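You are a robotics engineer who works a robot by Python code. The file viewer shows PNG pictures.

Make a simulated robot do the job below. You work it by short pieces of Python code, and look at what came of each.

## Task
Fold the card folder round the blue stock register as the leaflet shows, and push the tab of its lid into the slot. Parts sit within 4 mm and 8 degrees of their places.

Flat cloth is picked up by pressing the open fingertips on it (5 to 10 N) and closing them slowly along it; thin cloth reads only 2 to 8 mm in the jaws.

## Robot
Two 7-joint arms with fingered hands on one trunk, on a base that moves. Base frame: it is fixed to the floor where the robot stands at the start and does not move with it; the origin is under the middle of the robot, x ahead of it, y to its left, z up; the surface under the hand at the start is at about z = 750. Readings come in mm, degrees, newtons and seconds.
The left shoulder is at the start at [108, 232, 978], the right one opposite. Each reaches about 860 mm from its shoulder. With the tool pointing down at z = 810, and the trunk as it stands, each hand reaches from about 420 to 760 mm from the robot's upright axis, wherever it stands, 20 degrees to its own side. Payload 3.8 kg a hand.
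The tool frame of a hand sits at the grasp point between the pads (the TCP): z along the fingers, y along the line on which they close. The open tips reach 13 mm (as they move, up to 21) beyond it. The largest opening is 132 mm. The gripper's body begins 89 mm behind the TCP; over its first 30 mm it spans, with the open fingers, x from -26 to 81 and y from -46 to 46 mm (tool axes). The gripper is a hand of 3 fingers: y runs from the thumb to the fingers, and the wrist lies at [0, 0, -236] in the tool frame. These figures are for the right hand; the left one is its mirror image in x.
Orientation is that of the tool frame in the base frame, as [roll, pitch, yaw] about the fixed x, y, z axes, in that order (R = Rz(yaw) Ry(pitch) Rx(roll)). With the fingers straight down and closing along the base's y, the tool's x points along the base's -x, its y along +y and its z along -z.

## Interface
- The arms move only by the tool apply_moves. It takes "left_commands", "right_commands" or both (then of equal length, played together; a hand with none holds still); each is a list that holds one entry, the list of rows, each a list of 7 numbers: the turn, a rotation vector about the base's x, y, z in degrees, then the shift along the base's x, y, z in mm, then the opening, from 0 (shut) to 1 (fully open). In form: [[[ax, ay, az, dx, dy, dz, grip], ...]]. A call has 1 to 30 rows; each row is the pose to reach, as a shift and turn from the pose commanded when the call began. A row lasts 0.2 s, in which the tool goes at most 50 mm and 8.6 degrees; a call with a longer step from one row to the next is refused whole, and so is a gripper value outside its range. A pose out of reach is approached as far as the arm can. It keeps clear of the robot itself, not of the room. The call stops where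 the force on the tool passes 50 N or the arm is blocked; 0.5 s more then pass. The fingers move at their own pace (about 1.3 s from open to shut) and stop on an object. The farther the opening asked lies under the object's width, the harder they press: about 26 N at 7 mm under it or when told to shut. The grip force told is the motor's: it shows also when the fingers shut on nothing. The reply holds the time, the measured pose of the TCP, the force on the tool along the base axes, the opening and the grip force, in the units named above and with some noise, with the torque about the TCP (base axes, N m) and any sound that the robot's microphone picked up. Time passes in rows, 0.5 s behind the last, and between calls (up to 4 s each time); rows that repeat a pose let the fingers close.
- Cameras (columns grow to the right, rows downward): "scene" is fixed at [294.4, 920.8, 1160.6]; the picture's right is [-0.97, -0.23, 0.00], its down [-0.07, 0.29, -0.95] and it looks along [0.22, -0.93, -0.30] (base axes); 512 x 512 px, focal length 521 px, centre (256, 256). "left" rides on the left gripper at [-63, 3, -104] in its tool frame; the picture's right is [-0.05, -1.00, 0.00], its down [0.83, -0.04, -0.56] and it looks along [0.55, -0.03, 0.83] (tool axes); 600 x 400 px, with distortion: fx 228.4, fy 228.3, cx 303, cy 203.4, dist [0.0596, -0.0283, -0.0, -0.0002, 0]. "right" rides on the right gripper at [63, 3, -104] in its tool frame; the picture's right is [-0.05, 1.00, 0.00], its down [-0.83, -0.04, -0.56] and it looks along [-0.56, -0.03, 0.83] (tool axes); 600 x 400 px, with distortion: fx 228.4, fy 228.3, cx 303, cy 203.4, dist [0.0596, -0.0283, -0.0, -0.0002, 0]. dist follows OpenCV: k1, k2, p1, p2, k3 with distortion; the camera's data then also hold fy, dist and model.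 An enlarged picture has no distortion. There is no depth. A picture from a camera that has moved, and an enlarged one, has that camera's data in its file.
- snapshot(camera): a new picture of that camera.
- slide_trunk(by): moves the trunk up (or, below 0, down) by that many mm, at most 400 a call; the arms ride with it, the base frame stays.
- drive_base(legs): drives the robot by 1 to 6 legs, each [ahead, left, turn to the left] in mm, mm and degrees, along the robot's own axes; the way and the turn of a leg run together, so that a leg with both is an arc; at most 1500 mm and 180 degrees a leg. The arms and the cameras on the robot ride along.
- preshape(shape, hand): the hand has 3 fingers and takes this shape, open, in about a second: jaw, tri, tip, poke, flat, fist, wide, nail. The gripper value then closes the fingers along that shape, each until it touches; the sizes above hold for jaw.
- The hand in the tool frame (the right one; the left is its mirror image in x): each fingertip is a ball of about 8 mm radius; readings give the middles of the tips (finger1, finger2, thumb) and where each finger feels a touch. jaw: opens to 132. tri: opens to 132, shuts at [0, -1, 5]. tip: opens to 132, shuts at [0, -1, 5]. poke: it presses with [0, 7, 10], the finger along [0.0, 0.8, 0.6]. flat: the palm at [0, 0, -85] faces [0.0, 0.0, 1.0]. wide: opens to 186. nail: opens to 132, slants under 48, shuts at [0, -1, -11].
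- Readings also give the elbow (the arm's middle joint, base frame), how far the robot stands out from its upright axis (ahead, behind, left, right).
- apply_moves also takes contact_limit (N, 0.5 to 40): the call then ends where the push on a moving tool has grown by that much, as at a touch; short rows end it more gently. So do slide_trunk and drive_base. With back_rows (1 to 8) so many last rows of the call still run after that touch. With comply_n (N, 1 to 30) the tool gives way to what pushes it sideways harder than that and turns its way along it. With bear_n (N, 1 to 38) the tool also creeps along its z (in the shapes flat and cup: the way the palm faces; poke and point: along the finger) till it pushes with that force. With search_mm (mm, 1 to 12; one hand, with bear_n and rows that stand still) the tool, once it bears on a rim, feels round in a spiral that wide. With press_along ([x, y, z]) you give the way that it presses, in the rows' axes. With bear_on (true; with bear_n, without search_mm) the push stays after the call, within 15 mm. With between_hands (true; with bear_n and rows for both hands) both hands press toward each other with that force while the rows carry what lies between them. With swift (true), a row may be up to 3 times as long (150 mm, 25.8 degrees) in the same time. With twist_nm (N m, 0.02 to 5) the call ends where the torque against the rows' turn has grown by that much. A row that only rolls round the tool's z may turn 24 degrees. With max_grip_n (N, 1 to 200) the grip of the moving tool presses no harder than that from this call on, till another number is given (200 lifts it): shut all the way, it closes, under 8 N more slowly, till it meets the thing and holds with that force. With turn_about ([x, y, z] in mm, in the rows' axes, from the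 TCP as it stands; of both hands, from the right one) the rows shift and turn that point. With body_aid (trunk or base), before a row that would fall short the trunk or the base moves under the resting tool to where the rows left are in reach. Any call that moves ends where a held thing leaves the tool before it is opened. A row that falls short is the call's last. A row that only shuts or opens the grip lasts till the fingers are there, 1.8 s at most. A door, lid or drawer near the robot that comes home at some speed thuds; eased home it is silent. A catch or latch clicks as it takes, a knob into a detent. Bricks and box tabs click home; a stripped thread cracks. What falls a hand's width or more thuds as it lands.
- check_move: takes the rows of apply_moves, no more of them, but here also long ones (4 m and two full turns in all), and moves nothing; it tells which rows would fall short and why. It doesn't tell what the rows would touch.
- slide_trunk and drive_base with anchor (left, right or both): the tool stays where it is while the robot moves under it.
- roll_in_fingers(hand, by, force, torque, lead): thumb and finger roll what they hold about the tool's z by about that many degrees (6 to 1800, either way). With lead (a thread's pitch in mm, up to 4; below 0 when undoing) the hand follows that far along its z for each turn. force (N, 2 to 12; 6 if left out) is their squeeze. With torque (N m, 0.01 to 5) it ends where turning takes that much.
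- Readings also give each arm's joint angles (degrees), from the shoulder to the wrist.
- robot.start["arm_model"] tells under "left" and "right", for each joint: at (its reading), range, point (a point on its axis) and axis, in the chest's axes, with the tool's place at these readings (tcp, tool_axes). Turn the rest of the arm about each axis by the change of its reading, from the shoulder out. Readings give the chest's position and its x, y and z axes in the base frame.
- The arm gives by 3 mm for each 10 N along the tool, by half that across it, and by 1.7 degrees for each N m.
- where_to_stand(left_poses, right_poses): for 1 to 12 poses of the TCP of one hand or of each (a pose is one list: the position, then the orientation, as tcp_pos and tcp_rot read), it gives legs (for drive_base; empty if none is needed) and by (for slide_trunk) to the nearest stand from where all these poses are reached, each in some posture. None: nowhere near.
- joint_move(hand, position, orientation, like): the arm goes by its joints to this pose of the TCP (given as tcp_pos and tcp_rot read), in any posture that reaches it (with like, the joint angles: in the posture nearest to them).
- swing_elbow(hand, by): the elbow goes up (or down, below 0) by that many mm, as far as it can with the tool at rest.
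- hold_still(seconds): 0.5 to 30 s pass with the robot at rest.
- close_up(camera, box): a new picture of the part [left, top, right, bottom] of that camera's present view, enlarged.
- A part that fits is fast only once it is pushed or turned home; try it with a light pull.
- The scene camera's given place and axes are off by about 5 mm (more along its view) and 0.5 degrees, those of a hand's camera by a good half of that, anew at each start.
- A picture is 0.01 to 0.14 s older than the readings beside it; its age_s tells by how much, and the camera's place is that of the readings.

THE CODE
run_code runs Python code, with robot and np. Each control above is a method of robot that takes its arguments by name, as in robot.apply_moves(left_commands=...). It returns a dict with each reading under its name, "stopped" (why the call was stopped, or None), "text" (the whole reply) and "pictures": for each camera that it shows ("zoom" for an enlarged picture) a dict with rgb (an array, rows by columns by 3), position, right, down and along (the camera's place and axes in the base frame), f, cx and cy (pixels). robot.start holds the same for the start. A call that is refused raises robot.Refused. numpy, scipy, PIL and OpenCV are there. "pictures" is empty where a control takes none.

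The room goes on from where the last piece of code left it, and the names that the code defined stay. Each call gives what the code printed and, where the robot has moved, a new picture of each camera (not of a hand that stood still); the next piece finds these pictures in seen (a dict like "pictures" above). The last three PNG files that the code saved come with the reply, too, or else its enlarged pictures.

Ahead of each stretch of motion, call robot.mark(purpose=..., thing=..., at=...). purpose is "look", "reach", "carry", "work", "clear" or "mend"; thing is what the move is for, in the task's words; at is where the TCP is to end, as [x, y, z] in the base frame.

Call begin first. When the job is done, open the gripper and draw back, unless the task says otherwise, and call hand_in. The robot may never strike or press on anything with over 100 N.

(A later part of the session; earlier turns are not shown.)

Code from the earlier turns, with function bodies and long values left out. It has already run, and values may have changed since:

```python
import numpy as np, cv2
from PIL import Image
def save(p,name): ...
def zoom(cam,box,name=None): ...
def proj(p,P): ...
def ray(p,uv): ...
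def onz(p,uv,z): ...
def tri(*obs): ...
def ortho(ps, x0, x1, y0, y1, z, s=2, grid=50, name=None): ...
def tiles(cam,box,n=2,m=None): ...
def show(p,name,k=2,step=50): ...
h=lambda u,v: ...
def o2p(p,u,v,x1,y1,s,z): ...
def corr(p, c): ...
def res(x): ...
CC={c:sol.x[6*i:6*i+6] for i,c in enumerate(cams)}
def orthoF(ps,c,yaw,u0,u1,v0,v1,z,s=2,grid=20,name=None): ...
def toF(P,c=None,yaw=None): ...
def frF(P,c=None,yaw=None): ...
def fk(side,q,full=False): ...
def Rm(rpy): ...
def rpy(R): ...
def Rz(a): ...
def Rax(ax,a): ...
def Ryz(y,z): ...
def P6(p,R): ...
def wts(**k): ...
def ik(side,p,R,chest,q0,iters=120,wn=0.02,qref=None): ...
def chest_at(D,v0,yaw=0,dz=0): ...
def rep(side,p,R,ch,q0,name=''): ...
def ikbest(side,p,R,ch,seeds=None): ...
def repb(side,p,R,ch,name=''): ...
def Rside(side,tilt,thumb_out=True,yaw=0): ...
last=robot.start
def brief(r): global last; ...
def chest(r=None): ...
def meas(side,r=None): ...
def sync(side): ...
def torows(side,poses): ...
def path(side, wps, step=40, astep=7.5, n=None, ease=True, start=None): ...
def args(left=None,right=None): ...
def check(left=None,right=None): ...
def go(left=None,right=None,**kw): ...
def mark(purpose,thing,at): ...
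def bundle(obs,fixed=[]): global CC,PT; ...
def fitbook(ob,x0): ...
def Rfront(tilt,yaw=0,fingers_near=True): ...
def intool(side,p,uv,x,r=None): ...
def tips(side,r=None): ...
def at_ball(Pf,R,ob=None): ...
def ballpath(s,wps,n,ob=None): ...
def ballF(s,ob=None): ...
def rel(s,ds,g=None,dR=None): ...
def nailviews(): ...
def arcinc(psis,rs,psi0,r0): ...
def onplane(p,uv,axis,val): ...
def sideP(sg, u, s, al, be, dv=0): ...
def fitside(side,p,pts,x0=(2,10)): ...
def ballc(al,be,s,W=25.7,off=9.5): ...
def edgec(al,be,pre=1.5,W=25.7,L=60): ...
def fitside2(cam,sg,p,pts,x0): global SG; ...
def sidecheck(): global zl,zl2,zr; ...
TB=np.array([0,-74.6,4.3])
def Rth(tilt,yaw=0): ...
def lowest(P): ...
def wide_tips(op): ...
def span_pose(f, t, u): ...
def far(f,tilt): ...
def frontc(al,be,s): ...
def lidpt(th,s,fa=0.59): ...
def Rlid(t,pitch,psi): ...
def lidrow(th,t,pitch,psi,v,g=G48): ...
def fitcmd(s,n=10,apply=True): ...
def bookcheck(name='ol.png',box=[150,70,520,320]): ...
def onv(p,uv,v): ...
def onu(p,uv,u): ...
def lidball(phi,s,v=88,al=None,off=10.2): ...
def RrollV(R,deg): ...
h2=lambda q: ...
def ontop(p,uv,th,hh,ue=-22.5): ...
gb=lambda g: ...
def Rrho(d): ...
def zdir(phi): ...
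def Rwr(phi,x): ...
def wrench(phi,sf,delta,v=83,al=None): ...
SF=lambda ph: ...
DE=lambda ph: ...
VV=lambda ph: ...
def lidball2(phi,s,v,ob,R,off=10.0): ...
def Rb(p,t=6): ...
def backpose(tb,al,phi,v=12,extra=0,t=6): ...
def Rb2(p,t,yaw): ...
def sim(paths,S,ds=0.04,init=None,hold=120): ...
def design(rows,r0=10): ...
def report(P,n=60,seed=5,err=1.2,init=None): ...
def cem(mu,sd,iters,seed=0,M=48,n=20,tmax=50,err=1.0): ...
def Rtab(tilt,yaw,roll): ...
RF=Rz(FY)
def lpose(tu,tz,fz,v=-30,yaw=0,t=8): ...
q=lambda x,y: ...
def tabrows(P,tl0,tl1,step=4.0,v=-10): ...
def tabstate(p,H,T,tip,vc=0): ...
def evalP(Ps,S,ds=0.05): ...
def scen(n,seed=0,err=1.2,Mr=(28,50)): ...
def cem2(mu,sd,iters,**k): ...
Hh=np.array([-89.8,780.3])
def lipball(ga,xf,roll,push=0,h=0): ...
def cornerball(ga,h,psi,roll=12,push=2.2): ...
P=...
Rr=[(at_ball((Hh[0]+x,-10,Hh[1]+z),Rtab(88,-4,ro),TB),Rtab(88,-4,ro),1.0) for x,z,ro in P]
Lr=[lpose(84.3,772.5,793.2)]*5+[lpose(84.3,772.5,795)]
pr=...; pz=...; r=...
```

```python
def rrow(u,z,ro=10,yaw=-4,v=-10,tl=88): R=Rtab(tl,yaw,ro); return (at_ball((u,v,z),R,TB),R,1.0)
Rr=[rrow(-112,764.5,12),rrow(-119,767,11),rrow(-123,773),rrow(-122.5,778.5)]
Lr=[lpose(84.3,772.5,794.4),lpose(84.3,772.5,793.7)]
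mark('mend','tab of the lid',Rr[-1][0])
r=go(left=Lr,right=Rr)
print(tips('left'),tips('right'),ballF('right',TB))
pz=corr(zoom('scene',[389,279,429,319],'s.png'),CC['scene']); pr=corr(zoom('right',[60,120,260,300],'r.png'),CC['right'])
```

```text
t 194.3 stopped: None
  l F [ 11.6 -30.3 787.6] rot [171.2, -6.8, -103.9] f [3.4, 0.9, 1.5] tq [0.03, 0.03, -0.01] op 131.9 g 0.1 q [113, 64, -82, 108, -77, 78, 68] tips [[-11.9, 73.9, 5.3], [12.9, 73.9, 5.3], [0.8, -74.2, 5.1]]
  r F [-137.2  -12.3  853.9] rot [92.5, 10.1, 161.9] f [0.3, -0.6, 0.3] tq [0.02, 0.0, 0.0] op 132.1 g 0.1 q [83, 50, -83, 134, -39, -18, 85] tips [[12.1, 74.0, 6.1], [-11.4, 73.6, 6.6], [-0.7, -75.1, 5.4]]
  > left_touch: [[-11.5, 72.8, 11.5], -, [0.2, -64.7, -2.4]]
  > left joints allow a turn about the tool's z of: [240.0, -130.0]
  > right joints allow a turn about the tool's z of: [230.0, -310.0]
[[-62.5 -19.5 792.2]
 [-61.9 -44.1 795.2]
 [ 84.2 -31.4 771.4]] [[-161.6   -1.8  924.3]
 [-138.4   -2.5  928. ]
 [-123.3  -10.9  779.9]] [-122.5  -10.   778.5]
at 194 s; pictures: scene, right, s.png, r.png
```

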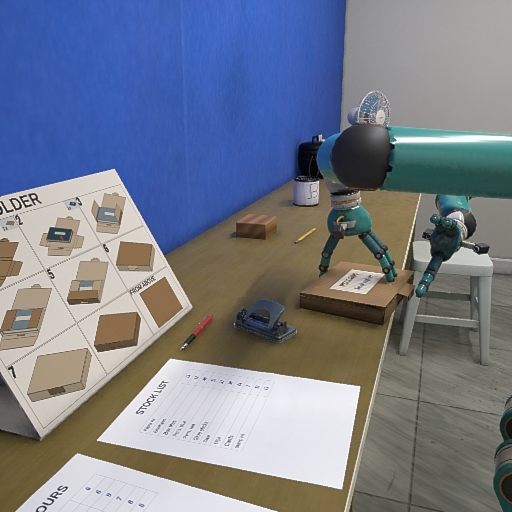

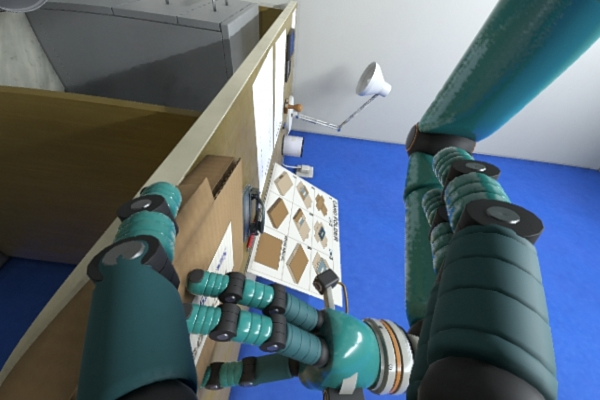

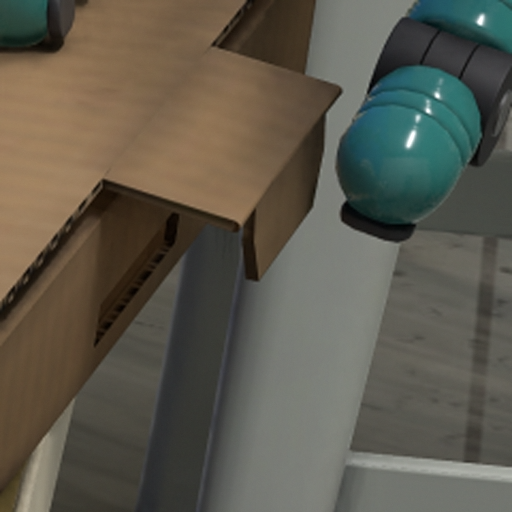

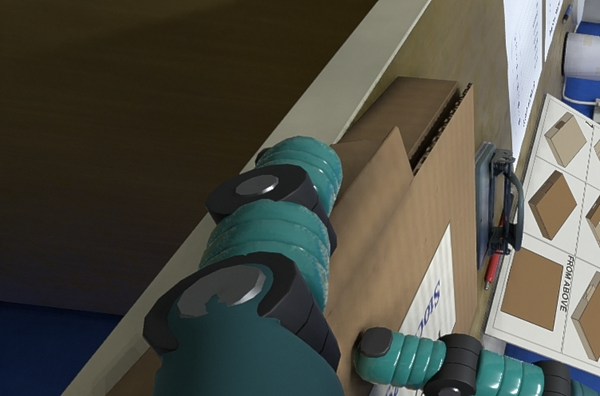

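```python
A,B,C=tabstate(pz,(104,184),(239,229),(252,279),vc=-1)
for n,a,b in [('T L',(240,226),(398,126)),('H L',(106,180),(413,174))]:
    X,e=tri((pz,a),(pr,b)); print(n,toF(X).round(1),e)
print('T R',onv(pz,(339,93),-33),'ball',onv(pz,(393,167),-11.5),'slot',onv(pz,(95,346),22.8),onv(pz,(99,307),22.8))
```

```text
H [-90.2  31.  785.1] T [-110.5   31.   781.8] tip [-110.    16.   768.3] gamma 9.0 delta 83.0 len 20.6 13.5 tip radius 26.0
T L [-111.4   33.8  783.3] [0.3, 0.3]
H L [-91.5  33.8 786.3] [0.7, 0.7]
T R [-110.5  -33.   781.8] ball [-123.7  -11.5  779.4] slot [-89.1  22.8 755.6] [-89.2  22.8 762. ]
at 194 s; pictures: none, as the robot has not moved
```

```python
Hv=np.array([-90.3,785.1]); offc=np.array([1.2,-0.9])
Pp=np.array([(-31.5,3),(-27,11.5),(-21,10.5),(-20.6,6.5),(-21.6,3),(-21.7,-1.8),(-19.6,-7.3),(-18.6,-10.6),(-17.6,-12.8),(-17.6,-12.8)])
Rr=[rrow(*(Hv+offc+p),ro=10) for p in Pp]
r=check(right=Rr)
mark('work','tab of the lid',Rr[-1][0])
r=go(right=Rr)
print(tips('left'),tips('right'),ballF('right',TB))
pz=corr(zoom('scene',[387,282,423,318],'s.png'),CC['scene']); pr=corr(zoom('right',[60,120,260,300],'r.png'),CC['right'])
```

```text
CHECK every row is in reach
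right fingertips at the last pose, as now bent (base frame): [[197.0, -60.0, 916.0], [220.0, -68.0, 920.0], [231.0, -79.0, 771.0]]
t 196.4 stopped: None
  l F [ 11.6 -30.6 787.3] rot [171.3, -6.7, -103.9] f [1.6, 1.0, -0.1] tq [-0.02, -0.02, 0.03] op 131.9 g 0.1 q [113, 64, -82, 108, -77, 78, 68] tips [[-11.9, 73.9, 5.3], [12.9, 73.9, 5.3], [0.3, -75.6, 3.4]]
  r F [-122.1  -11.3  847.2] rot [92.5, 10.1, 162.1] f [-1.0, -0.1, 2.1] tq [0.04, 0.08, 0.03] op 132.1 g 0.0 q [80, 50, -80, 131, -40, -14, 85] tips [[12.1, 74.0, 6.1], [-11.4, 73.6, 6.6], [0.3, -74.3, 5.5]]
  > left_touch: [-, -, [0.1, -65.1, -3.4]]
  > right_touch: [-, -, [-5.9, -82.9, 11.8]]
  > right joints allow a turn about the tool's z of: [230.0, -310.0]
[[-62.5 -19.8 791.8]
 [-62.  -44.4 794.7]
 [ 85.8 -31.  772.6]] [[-1.464e+02 -8.000e-01  9.176e+02]
 [-1.232e+02 -1.400e+00  9.213e+02]
 [-1.092e+02 -9.700e+00  7.738e+02]] [-106.7  -10.   771.4]
at 197 s; pictures: scene, right, s.png, r.png
```

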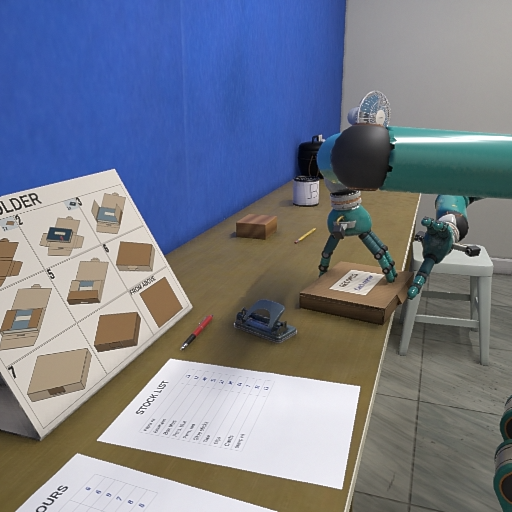

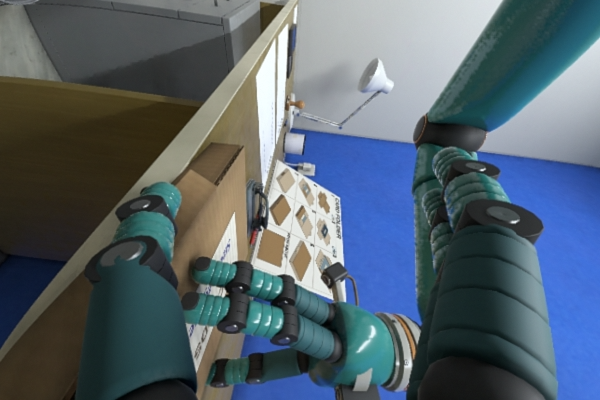

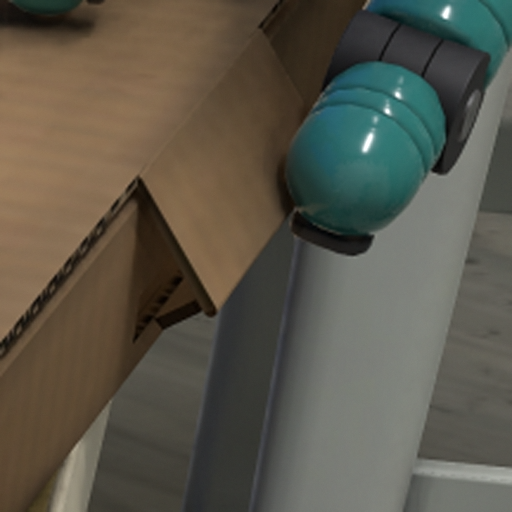

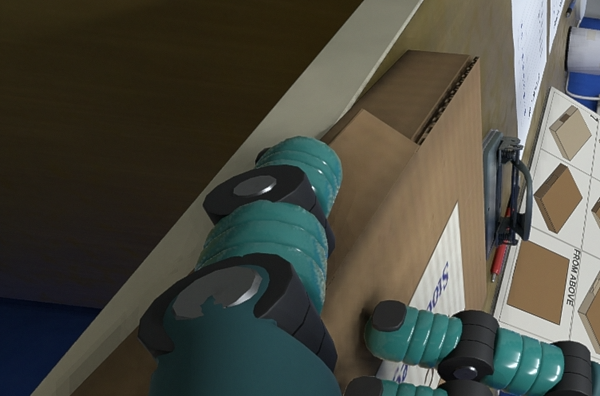

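```python
A,B,C=tabstate(pz,(138,183),(212,314),(162,325),vc=-1)
print('slot',onv(pz,(135,343),22.8),onv(pz,(139,299),22.8))
p2=corr(zoom('scene',[393,296,407,310],'s.png'),CC['scene'])
```

```text
H [-89.7  31.  781.9] T [-101.    31.   765.2] tip [-91.1  16.  755.9] gamma 56.0 delta 81.0 len 20.2 13.6 tip radius 26.0
slot [-89.2  22.8 755.4] [-89.3  22.8 761.9]
at 197 s; pictures: s.png
```

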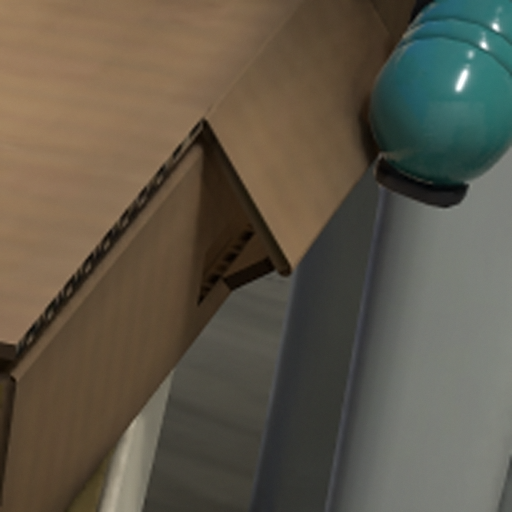

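```python
Rr=[rrow(-106.5,773.2),rrow(-106.2,774.6),rrow(-106.2,774.6)]
mark('work','tab of the lid',Rr[-1][0])
r=go(right=Rr)
print(tips('left'),tips('right'),ballF('right',TB))
pz=corr(zoom('scene',[393,293,409,309],'s.png'),CC['scene'])
```

```text
t 197.8 stopped: None
  l F [ 11.8 -30.7 787.4] rot [171.2, -6.7, -103.8] f [2.9, 0.0, 1.0] tq [0.03, -0.05, 0.0] op 131.9 g 0.1 q [113, 64, -82, 108, -77, 78, 68] tips [[-11.9, 73.9, 5.3], [12.9, 73.9, 5.3], [0.3, -75.6, 3.4]]
  r F [-120.   -10.   848.1] rot [92.6, 9.9, 161.9] f [-0.6, 0.6, 0.6] tq [0.01, 0.12, -0.01] op 130.1 g 0.0 q [81, 50, -80, 131, -39, -14, 85] tips [[12.1, 74.0, 6.1], [-11.4, 73.6, 6.6], [0.1, -75.6, 2.9]]
  > left_touch: [-, -, [-0.4, -66.0, -4.0]]
  > right_touch: [-, -, [-6.5, -81.3, 3.6]]
  > right joints allow a turn about the tool's z of: [230.0, -310.0]
[[-62.3 -20.  792. ]
 [-61.7 -44.6 794.9]
 [ 86.  -30.9 772.6]] [[-1.441e+02  6.000e-01  9.186e+02]
 [-1.209e+02 -1.000e-01  9.222e+02]
 [-1.072e+02 -1.120e+01  7.736e+02]] [-106.2  -10.   774.6]
at 198 s; pictures: scene, s.png
```

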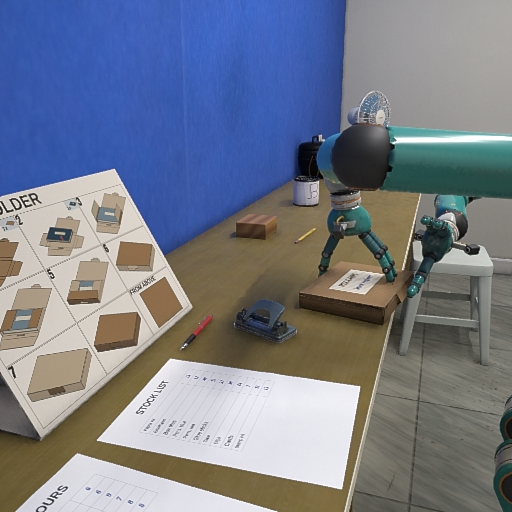

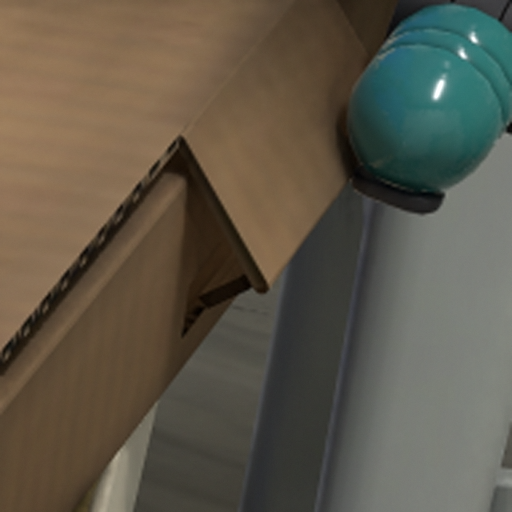

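```python
A,B,C=tabstate(pz,(180,140),(261,289),(200,301),vc=-1)
print('slot bottom',onv(pz,(183,336),22.8),'top',onv(pz,(187,286),22.8))
im=np.asarray(pz['rgb']).astype(float)[230:370,150:290]; im=np.clip((im/120)**0.7*255,0,255).astype(np.uint8); Image.fromarray(cv2.resize(im,None,fx=6,fy=6,interpolation=cv2.INTER_CUBIC)).save('a.png')
```

```text
H [-88.7  31.  784. ] T [-99.7  31.  767. ] tip [-89.3  16.  757.8] gamma 57.0 delta 81.0 len 20.2 13.9 tip radius 26.2
slot bottom [-89.1  22.8 755.7] top [-89.1  22.8 762.2]
at 198 s; pictures: a.png
```

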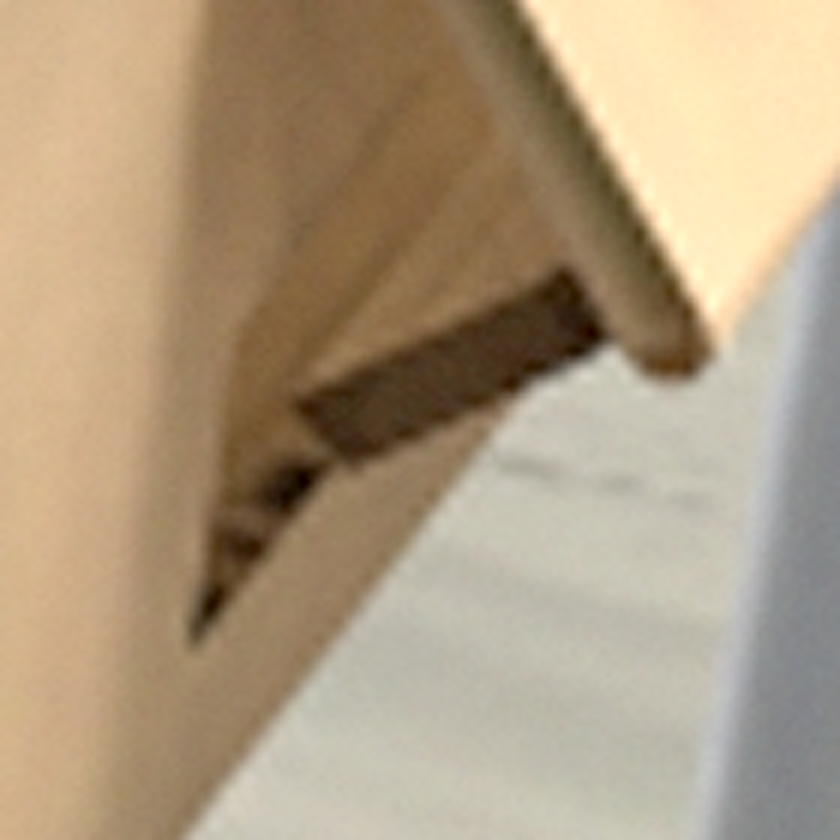

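```python
Rr=[rrow(u,z) for u,z in [(-104.4,774.4),(-102.4,773.6),(-100.6,771.2),(-98.8,768),(-97,765.6),(-95,764.6),(-93.5,764.4),(-93.5,764.4),(-93.5,764.4)]]
Lr=[lpose(84.3,772.5,793.7),lpose(84,772.5,793.5),lpose(83.6,772.3,791.8),lpose(83.3,772,789.5),lpose(83,771.6,787.5),lpose(83,771.4,786.5)]
r=check(left=Lr,right=Rr)
mark('work','tab of the lid',Rr[-1][0])
r=go(left=Lr,right=Rr)
print(tips('left'),tips('right'),ballF('right',TB))
pz=corr(zoom('scene',[385,286,417,318],'s.png'),CC['scene']); pr=corr(zoom('right',[60,120,260,300],'r.png'),CC['right'])
```

```text
CHECK every row is in reach
left fingertips at the last pose, as now bent (base frame): [[269.0, -99.0, 785.0], [263.0, -122.0, 788.0], [410.0, -148.0, 772.0]]
right fingertips at the last pose, as now bent (base frame): [[210.0, -64.0, 909.0], [233.0, -71.0, 913.0], [244.0, -85.0, 764.0]]
t 200.0 stopped: None
  l F [ 11.2 -28.6 786.3] rot [173.5, -7.0, -104.1] f [4.4, -0.4, 2.9] tq [0.12, 0.33, 0.02] op 131.9 g 0.1 q [113, 64, -82, 111, -79, 76, 70] tips [[-11.9, 73.9, 5.3], [12.9, 73.9, 5.3], [0.3, -75.6, 3.4]]
  r F [-109.   -10.2  839.2] rot [92.5, 9.2, 162.2] f [-6.5, 1.5, 3.8] tq [0.01, 0.44, -0.06] op 130.5 g 0.2 q [79, 50, -78, 128, -40, -10, 86] tips [[12.1, 74.0, 6.1], [-11.4, 73.6, 6.6], [0.6, -74.2, 4.1]]
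  > left_mean force: [3.68, -1.61, 2.94]
  > left_touch: [[-11.9, 74.1, 10.6], -, [-0.7, -66.6, -3.0]]
  > right_mean force: [-7.18, 0.75, 3.54]
  > right_touch: [-, -, [-6.7, -74.5, 3.7]]
  > left joints allow a turn about the tool's z of: [240.0, -100.0]
  > right joints allow a turn about the tool's z of: [230.0, -320.0]
  > heard: click
[[-63.  -17.9 787.9]
 [-62.5 -42.5 790.9]
 [ 86.  -29.  774.5]] [[-1.323e+02  2.000e-01  9.100e+02]
 [-1.090e+02 -3.000e-01  9.133e+02]
 [-9.770e+01 -9.800e+00  7.658e+02]] [-93.5 -10.  764.4]
at 200 s; pictures: scene, right, s.png, r.png
```

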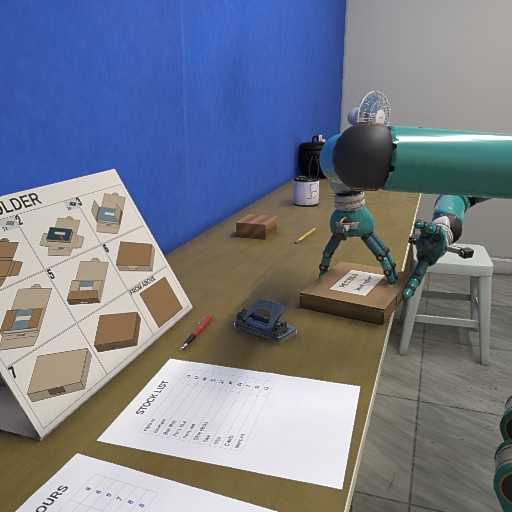

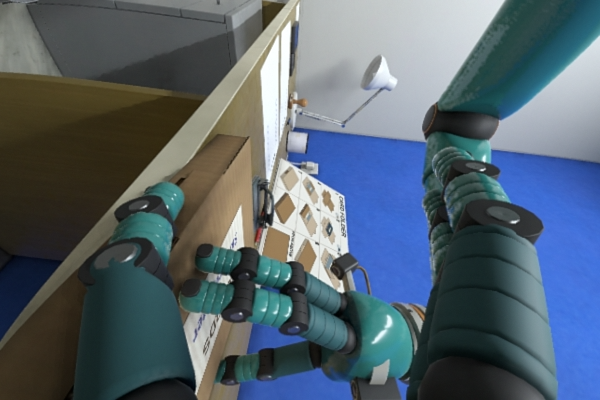

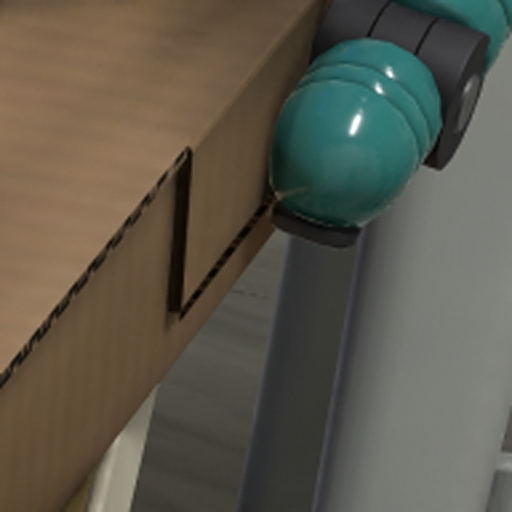

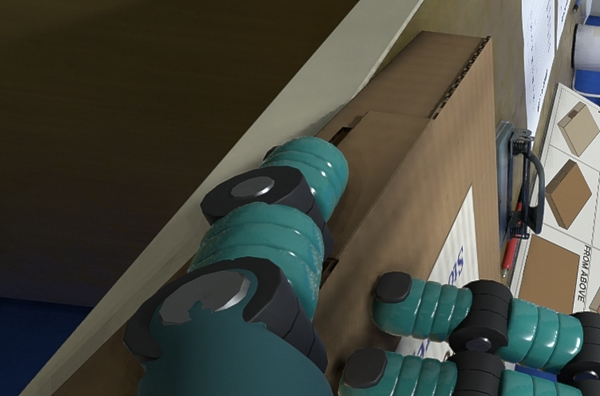

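```python
Lr=rel('left',[(4,0,2),(14,3,14),(28,15,35),(42,42,56),(50,75,68),(52,100,73),(52,110,75)])
Rr=rel('right',[(d,0,0.3) for d in (0,0,3,11,23,36,47,53,55)])
r=check(left=Lr,right=Rr)
mark('carry','card folder',Rr[-1][0])
r=go(left=Lr,right=Rr)
print(tips('left'),tips('right'))
pz=corr(zoom('scene',[265,240,405,340],'s.png'),CC['scene'])
```

```text
CHECK every row is in reach
left fingertips at the last pose, as now bent (base frame): [[348.0, -6.0, 860.0], [342.0, -29.0, 863.0], [489.0, -56.0, 847.0]]
right fingertips at the last pose, as now bent (base frame): [[263.0, -78.0, 909.0], [286.0, -86.0, 913.0], [297.0, -98.0, 766.0]]
t 202.3 stopped: None
  l F [ 63.6  79.1 859.4] rot [173.8, -7.0, -104.0] f [-0.2, -1.1, -0.4] tq [-0.01, -0.03, -0.01] op 130.9 g 0.0 q [116, 77, -78, 100, -71, 86, 49] tips [[-11.9, 73.9, 5.3], [12.9, 73.9, 5.3], [0.3, -75.6, 3.4]]
  r F [-51.1 -11.6 839.2] rot [92.5, 9.9, 161.9] f [-1.1, 0.9, 0.1] tq [0.05, 0.11, 0.03] op 131.3 g 0.1 q [76, 49, -69, 118, -39, 1, 87] tips [[12.1, 74.0, 6.1], [-11.4, 73.6, 6.6], [0.6, -74.2, 4.1]]
  > right_touch: [-, -, [-8.0, -75.2, 4.5]]
  > left joints allow a turn about the tool's z of: [220.0, -120.0]
  > right joints allow a turn about the tool's z of: [200.0, -300.0]
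[[-10.7  89.6 860.6]
 [-10.1  65.  863.7]
 [138.4  78.9 848. ]] [[-75.2  -1.1 909.7]
 [-52.   -1.8 913.3]
 [-38.9 -11.4 765.9]]
at 202 s; pictures: scene, right, left, s.png
```

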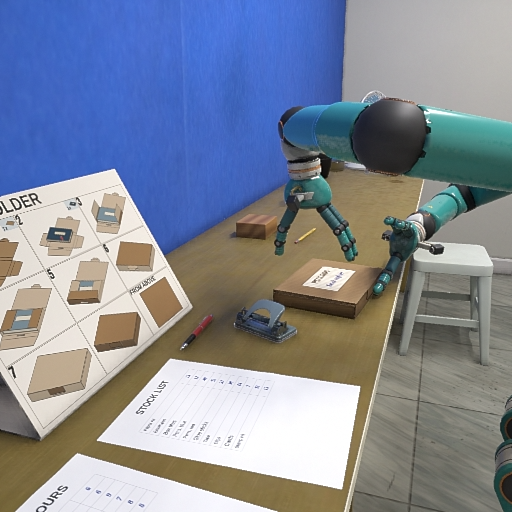

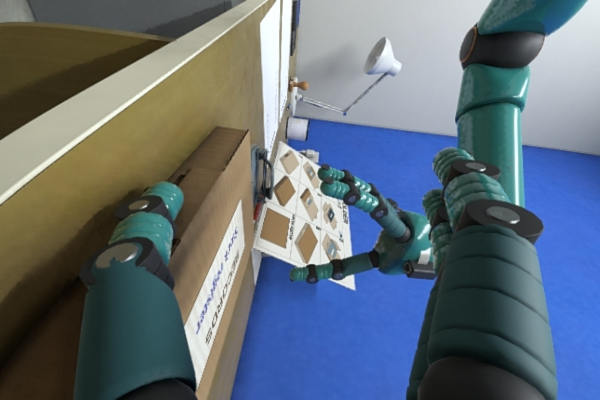

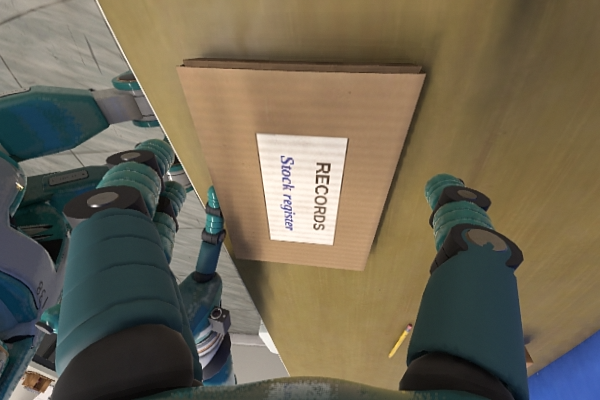

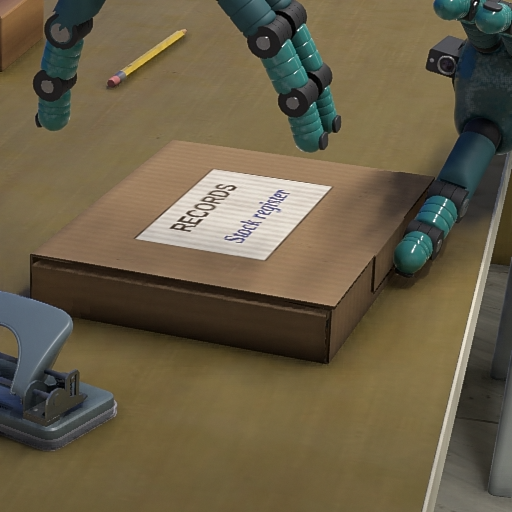

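```python
Rr=rel('right',[(-5,-1,0.5),(-16,-8,4),(-27,-30,12),(-32,-65,22),(-30,-105,32),(-24,-138,40),(-20,-152,43)])
r=check(right=Rr)
if 'every row' in r['text']:
    mark('clear','card folder',Rr[-1][0])
    r=go(right=Rr)
    pz=corr(zoom('scene',[268,245,388,335],'s.png'),CC['scene']); pr=corr(zoom('right',[40,120,320,380],'r.png'),CC['right']); pl=corr(zoom('left',[160,40,440,290],'l.png'),CC['left'])
```

```text
CHECK every row is in reach
right fingertips at the last pose, as now bent (base frame): [[204.0, -220.0, 952.0], [227.0, -227.0, 956.0], [238.0, -239.0, 809.0]]
t 204.1 stopped: None
  l F [ 63.8  79.1 859.3] rot [173.8, -7.0, -104.0] f [0.5, -0.5, 0.3] tq [0.03, 0.0, -0.05] op 130.9 g 0.0 q [116, 77, -78, 100, -71, 86, 49] tips [[-11.9, 73.9, 5.3], [12.9, 73.9, 5.3], [0.3, -75.6, 3.4]]
  r F [ -71.5 -162.9  883.4] rot [92.7, 10.1, 161.9] f [-1.1, 0.0, -0.5] tq [0.0, 0.02, -0.01] op 132.2 g 0.1 q [50, 71, -38, 132, -34, 21, 87] tips [[12.1, 74.0, 6.1], [-11.4, 73.6, 6.6], [-0.3, -74.8, 4.3]]
  > right joints allow a turn about the tool's z of: [180.0, -290.0]
at 204 s; pictures: scene, right, s.png, r.png, l.png
```

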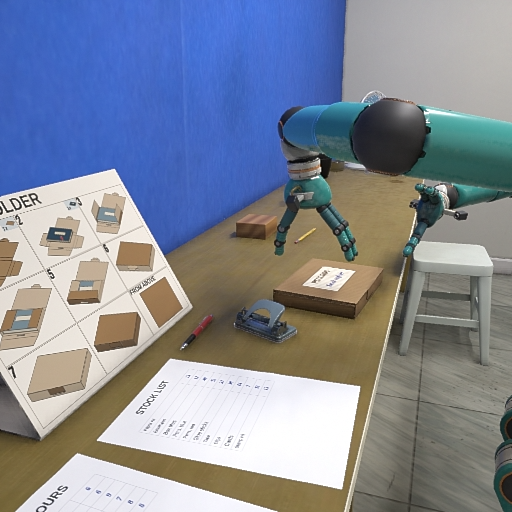

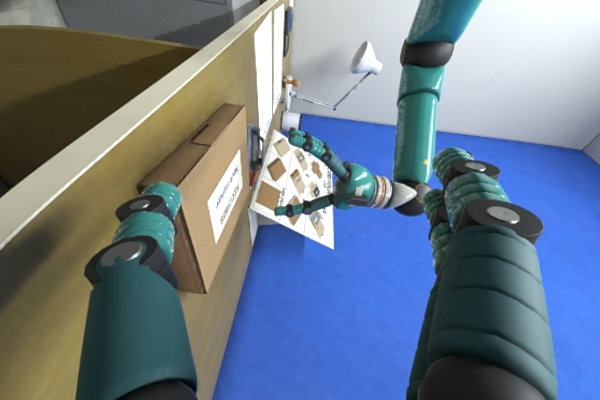

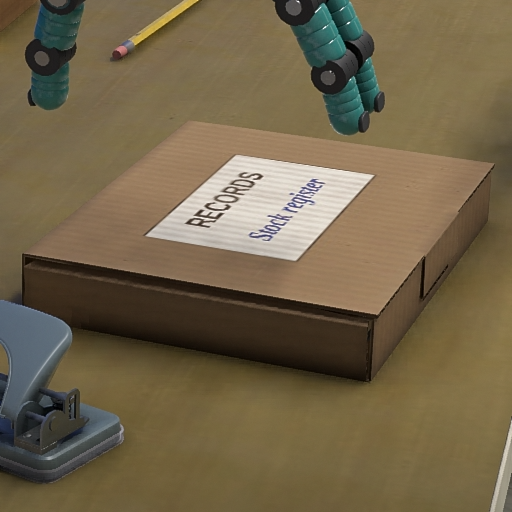

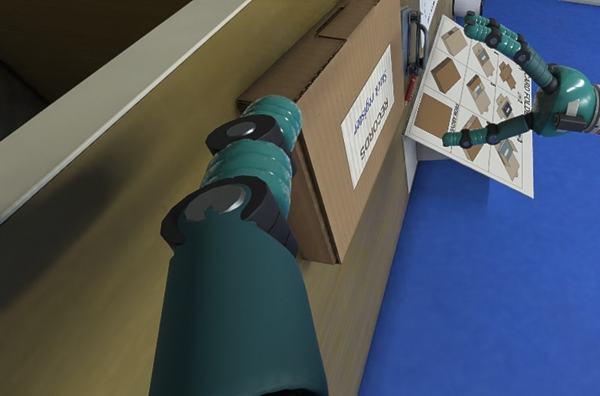

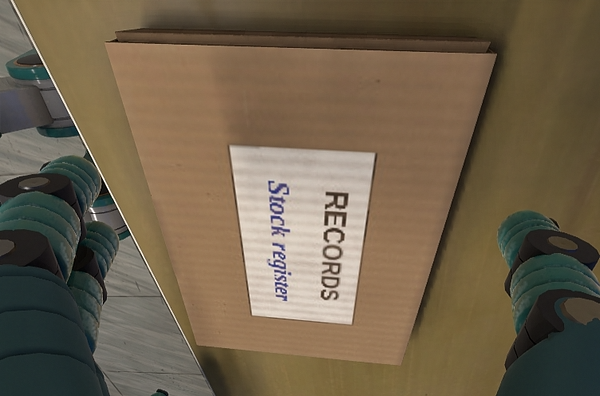

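```python
pa=corr(zoom('right',[150,245,240,305],'a.png'),CC['right']); pb=corr(zoom('right',[125,125,230,200],'b.png'),CC['right']); pc=corr(zoom('scene',[335,290,380,325],'c.png'),CC['scene'])
P={}
for n,o in [('lid front L',[(pz,(376,316)),(pl,(106,42))]),('lid back L',[(pz,(22,254)),(pl,(497,53))]),('lid back R',[(pz,(191,122)),(pl,(401,365)),(pr,(341,263))]),('lid front R',[(pz,(494,164)),(pl,(197,345))]),('L wall top front',[(pz,(367,327)),(pl,(116,31))]),('L wall top back',[(pz,(26,267)),(pl,(491,41))])]:
    X,e=tri(*o); P[n]=toF(X); print(n,P[n].round(1),e)
print('front bottom L',toF(onz(pz,(369,381),751)).round(1),toF(onz(pz,(369,381),749.6)).round(1))
```

```text
lid front L [-36.4 111.3 781.9] [0.1, 0.1]
lid back L [129.7 120.4 782.1] [0.2, 0.2]
lid back R [140.5 -99.6 782.2] [0.7, 0.6, 0.2]
lid front R [ -25.  -108.   782.5] [0.1, 0.1]
L wall top front [-33.5 114.8 777.3] [0.3, 0.3]
L wall top back [126.7 123.5 777.5] [0.4, 0.4]
front bottom L [-34.9 111.2 751. ] [-34.  108.2 749.6]
at 204 s; pictures: a.png, b.png, c.png
```

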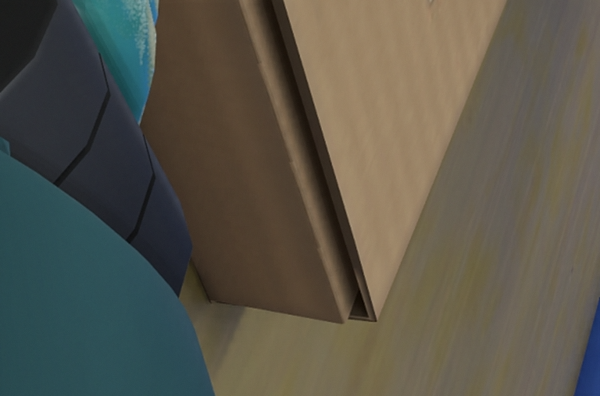

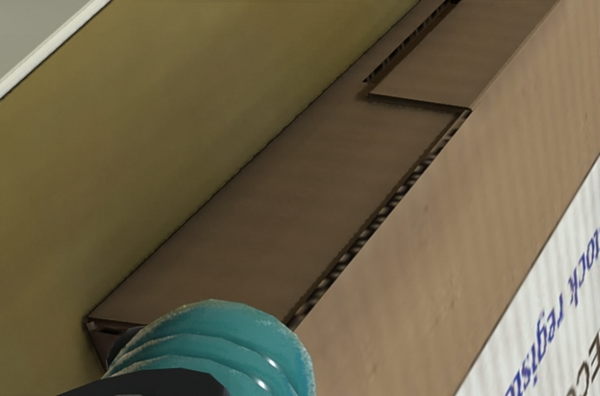

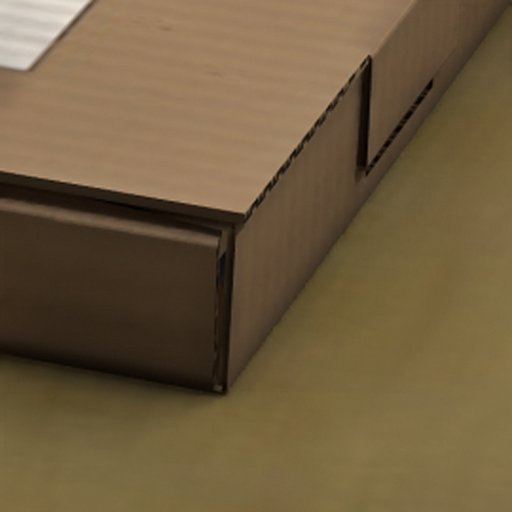

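```python
c=np.mean([P[k] for k in ['lid front L','lid back L','lid back R','lid front R']],0); Rq=Rz(-3.0)
B=lambda X:(Rq@(toF(X)-[c[0],c[1],0])).round(1)
print({k:(Rq@(v-[c[0],c[1],0])).round(1).tolist() for k,v in P.items()})
print('lid back R',B(onz(pa,(377,320),782.2)))
for z in (776.3,777.3): print('R wall top',z,B(onz(pa,(343,322),z)),B(onz(pa,(290,165),z)),B(onz(pa,(242,10),z)))
for z in (749.4,750.4): print('R wall bottom',z,B(onz(pa,(211,302),z)),'front bottom R',B(onz(pb,(86,320),z)))
# the same on the plane through the back end of the wall
def onuB(p,uv,u):
    o,d=ray(p,uv); o=Rq@(toF(o)-[c[0],c[1],0]); d=Rq@RF.T@d; return (o+d*(u-o[0])/d[0]).round(1)
ub=B(onz(pa,(377,320),782.2))[0]
print('on back plane: lid',onuB(pa,(377,320),ub),'wall top',onuB(pa,(343,322),ub-3),'wall bottom',onuB(pa,(211,302),ub-3))
print('lip corner',onuB(pb,(371,95),-83.4),'lip top',onuB(pb,(470,111),-83.4))
```

```text
{'lid front L': [-82.9, 109.8, 781.9], 'lid back L': [83.4, 110.2, 782.1], 'lid back R': [82.6, -110.1, 782.2], 'lid front R': [-83.0, -109.8, 782.5], 'L wall top front': [-79.9, 113.1, 777.3], 'L wall top back': [80.5, 113.4, 777.5]}
lid back R [  85.  -109.6  782.2]
R wall top 776.3 [  84.3 -111.1  776.3] [  30.5 -112.   776.3] [ -10.3 -111.7  776.3]
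R wall top 777.3 [  81.5 -112.5  777.3] [  28.2 -113.4  777.3] [ -12.2 -113.1  777.3]
R wall bottom 749.4 [  86.5 -109.1  749.4] front bottom R [ -80.  -109.6  749.4]
R wall bottom 750.4 [  84.2 -110.2  750.4] front bottom R [ -80.9 -110.7  750.4]
on back plane: lid [  85.  -109.6  782.2] wall top [  82.  -112.3  777.1] wall bottom [  82.  -111.4  751.4]
lip corner [-83.4 -31.8 761.2] lip top [-83.4 -33.  781.8]
at 204 s; pictures: none, as the robot has not moved
```

```python
fr=[0.12,0.4,0.72,0.93,1.0]
Lr=rel('left',[(-30*f,70*f,70*f) for f in fr]); Rr=rel('right',[(-10*f,-60*f,40*f) for f in fr])
r=check(left=Lr,right=Rr)
if 'every row' in r['text']:
    mark('clear','card folder',Lr[-1][0])
    r=go(left=Lr,right=Rr)
a=np.asarray(robot.start['pictures']['scene']['rgb']).astype(np.uint8); b=np.asarray(robot.snapshot(camera='scene')['pictures']['scene']['rgb']).astype(np.uint8)
Image.fromarray(np.hstack([a,b])).save('cmp.png')
save(zoom('scene',[0,225,200,425]),'leaf.png'); save(zoom('scene',[268,245,388,335]),'s.png')
```

```text
CHECK every row is in reach
left fingertips at the last pose, as now bent (base frame): [[338.0, 69.0, 930.0], [332.0, 46.0, 933.0], [478.0, 20.0, 917.0]]
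right fingertips at the last pose, as now bent (base frame): [[179.0, -275.0, 992.0], [201.0, -282.0, 996.0], [212.0, -295.0, 848.0]]
t 205.6 stopped: None
  l F [ 33.8 151.6 931. ] rot [173.8, -7.0, -104.0] f [0.4, 0.2, 0.2] tq [0.01, 0.06, -0.02] op 130.9 g 0.1 q [119, 89, -74, 102, -66, 96, 42] tips [[-11.9, 73.9, 5.3], [12.9, 73.9, 5.3], [0.3, -75.6, 3.4]]
  r F [ -79.  -222.7  922.2] rot [92.6, 10.1, 161.9] f [0.9, -0.3, -0.4] tq [0.0, 0.01, 0.02] op 132.2 g 0.0 q [35, 80, -18, 134, -22, 30, 83] tips [[12.1, 74.0, 6.1], [-11.4, 73.6, 6.6], [-0.3, -74.8, 4.3]]
  > left joints allow a turn about the tool's z of: [210.0, -130.0]
  > right joints allow a turn about the tool's z of: [140.0, -300.0]
at 206 s; pictures: scene, right, left, cmp.png, leaf.png, s.png
```

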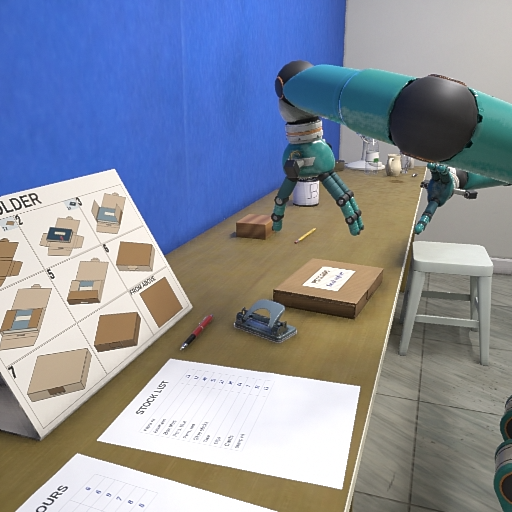

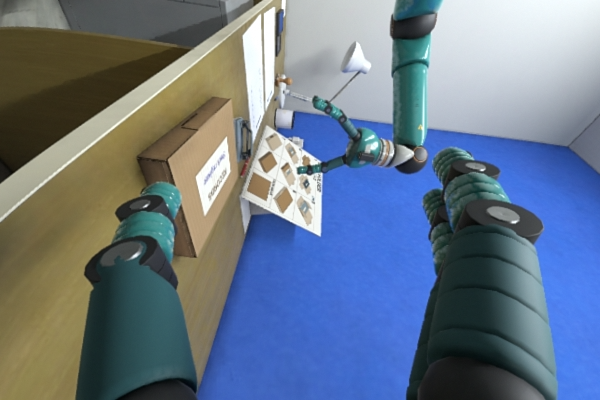

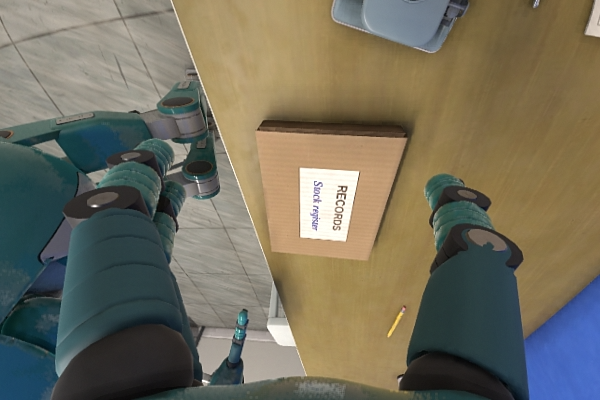

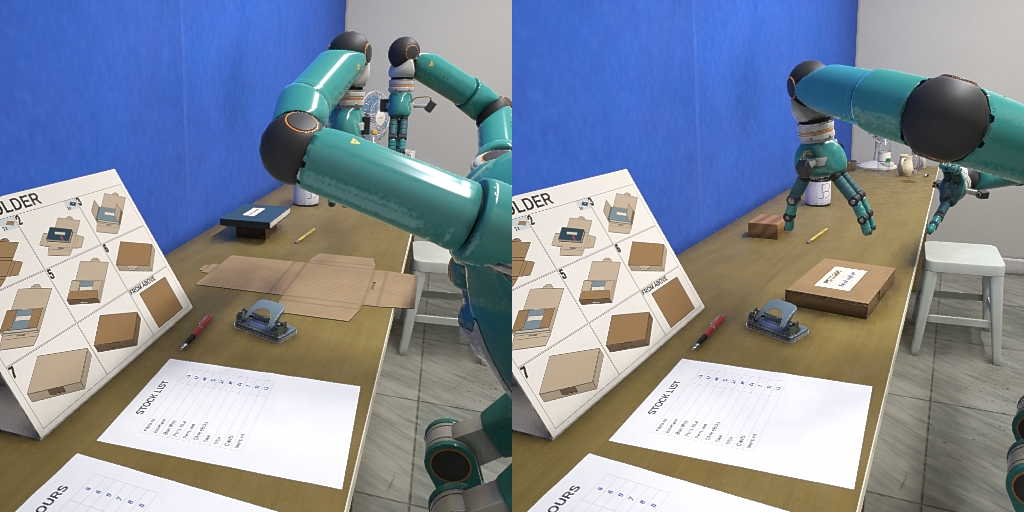

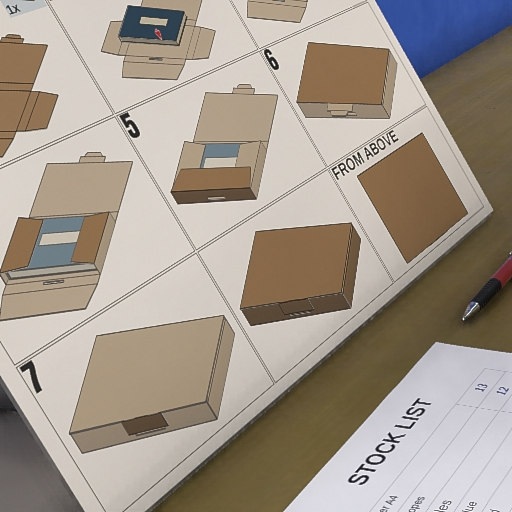

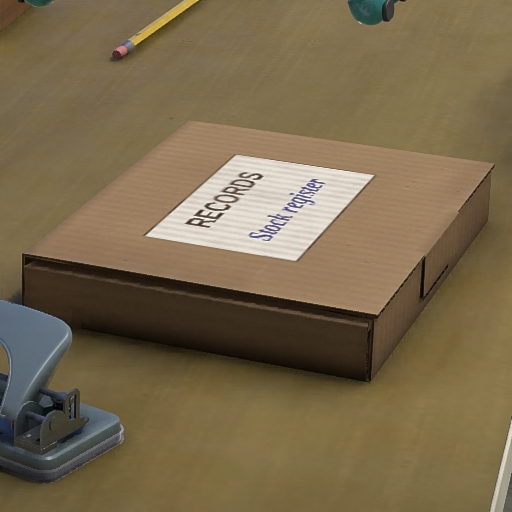

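Request:
hand_in()

```text
Handed in.
```

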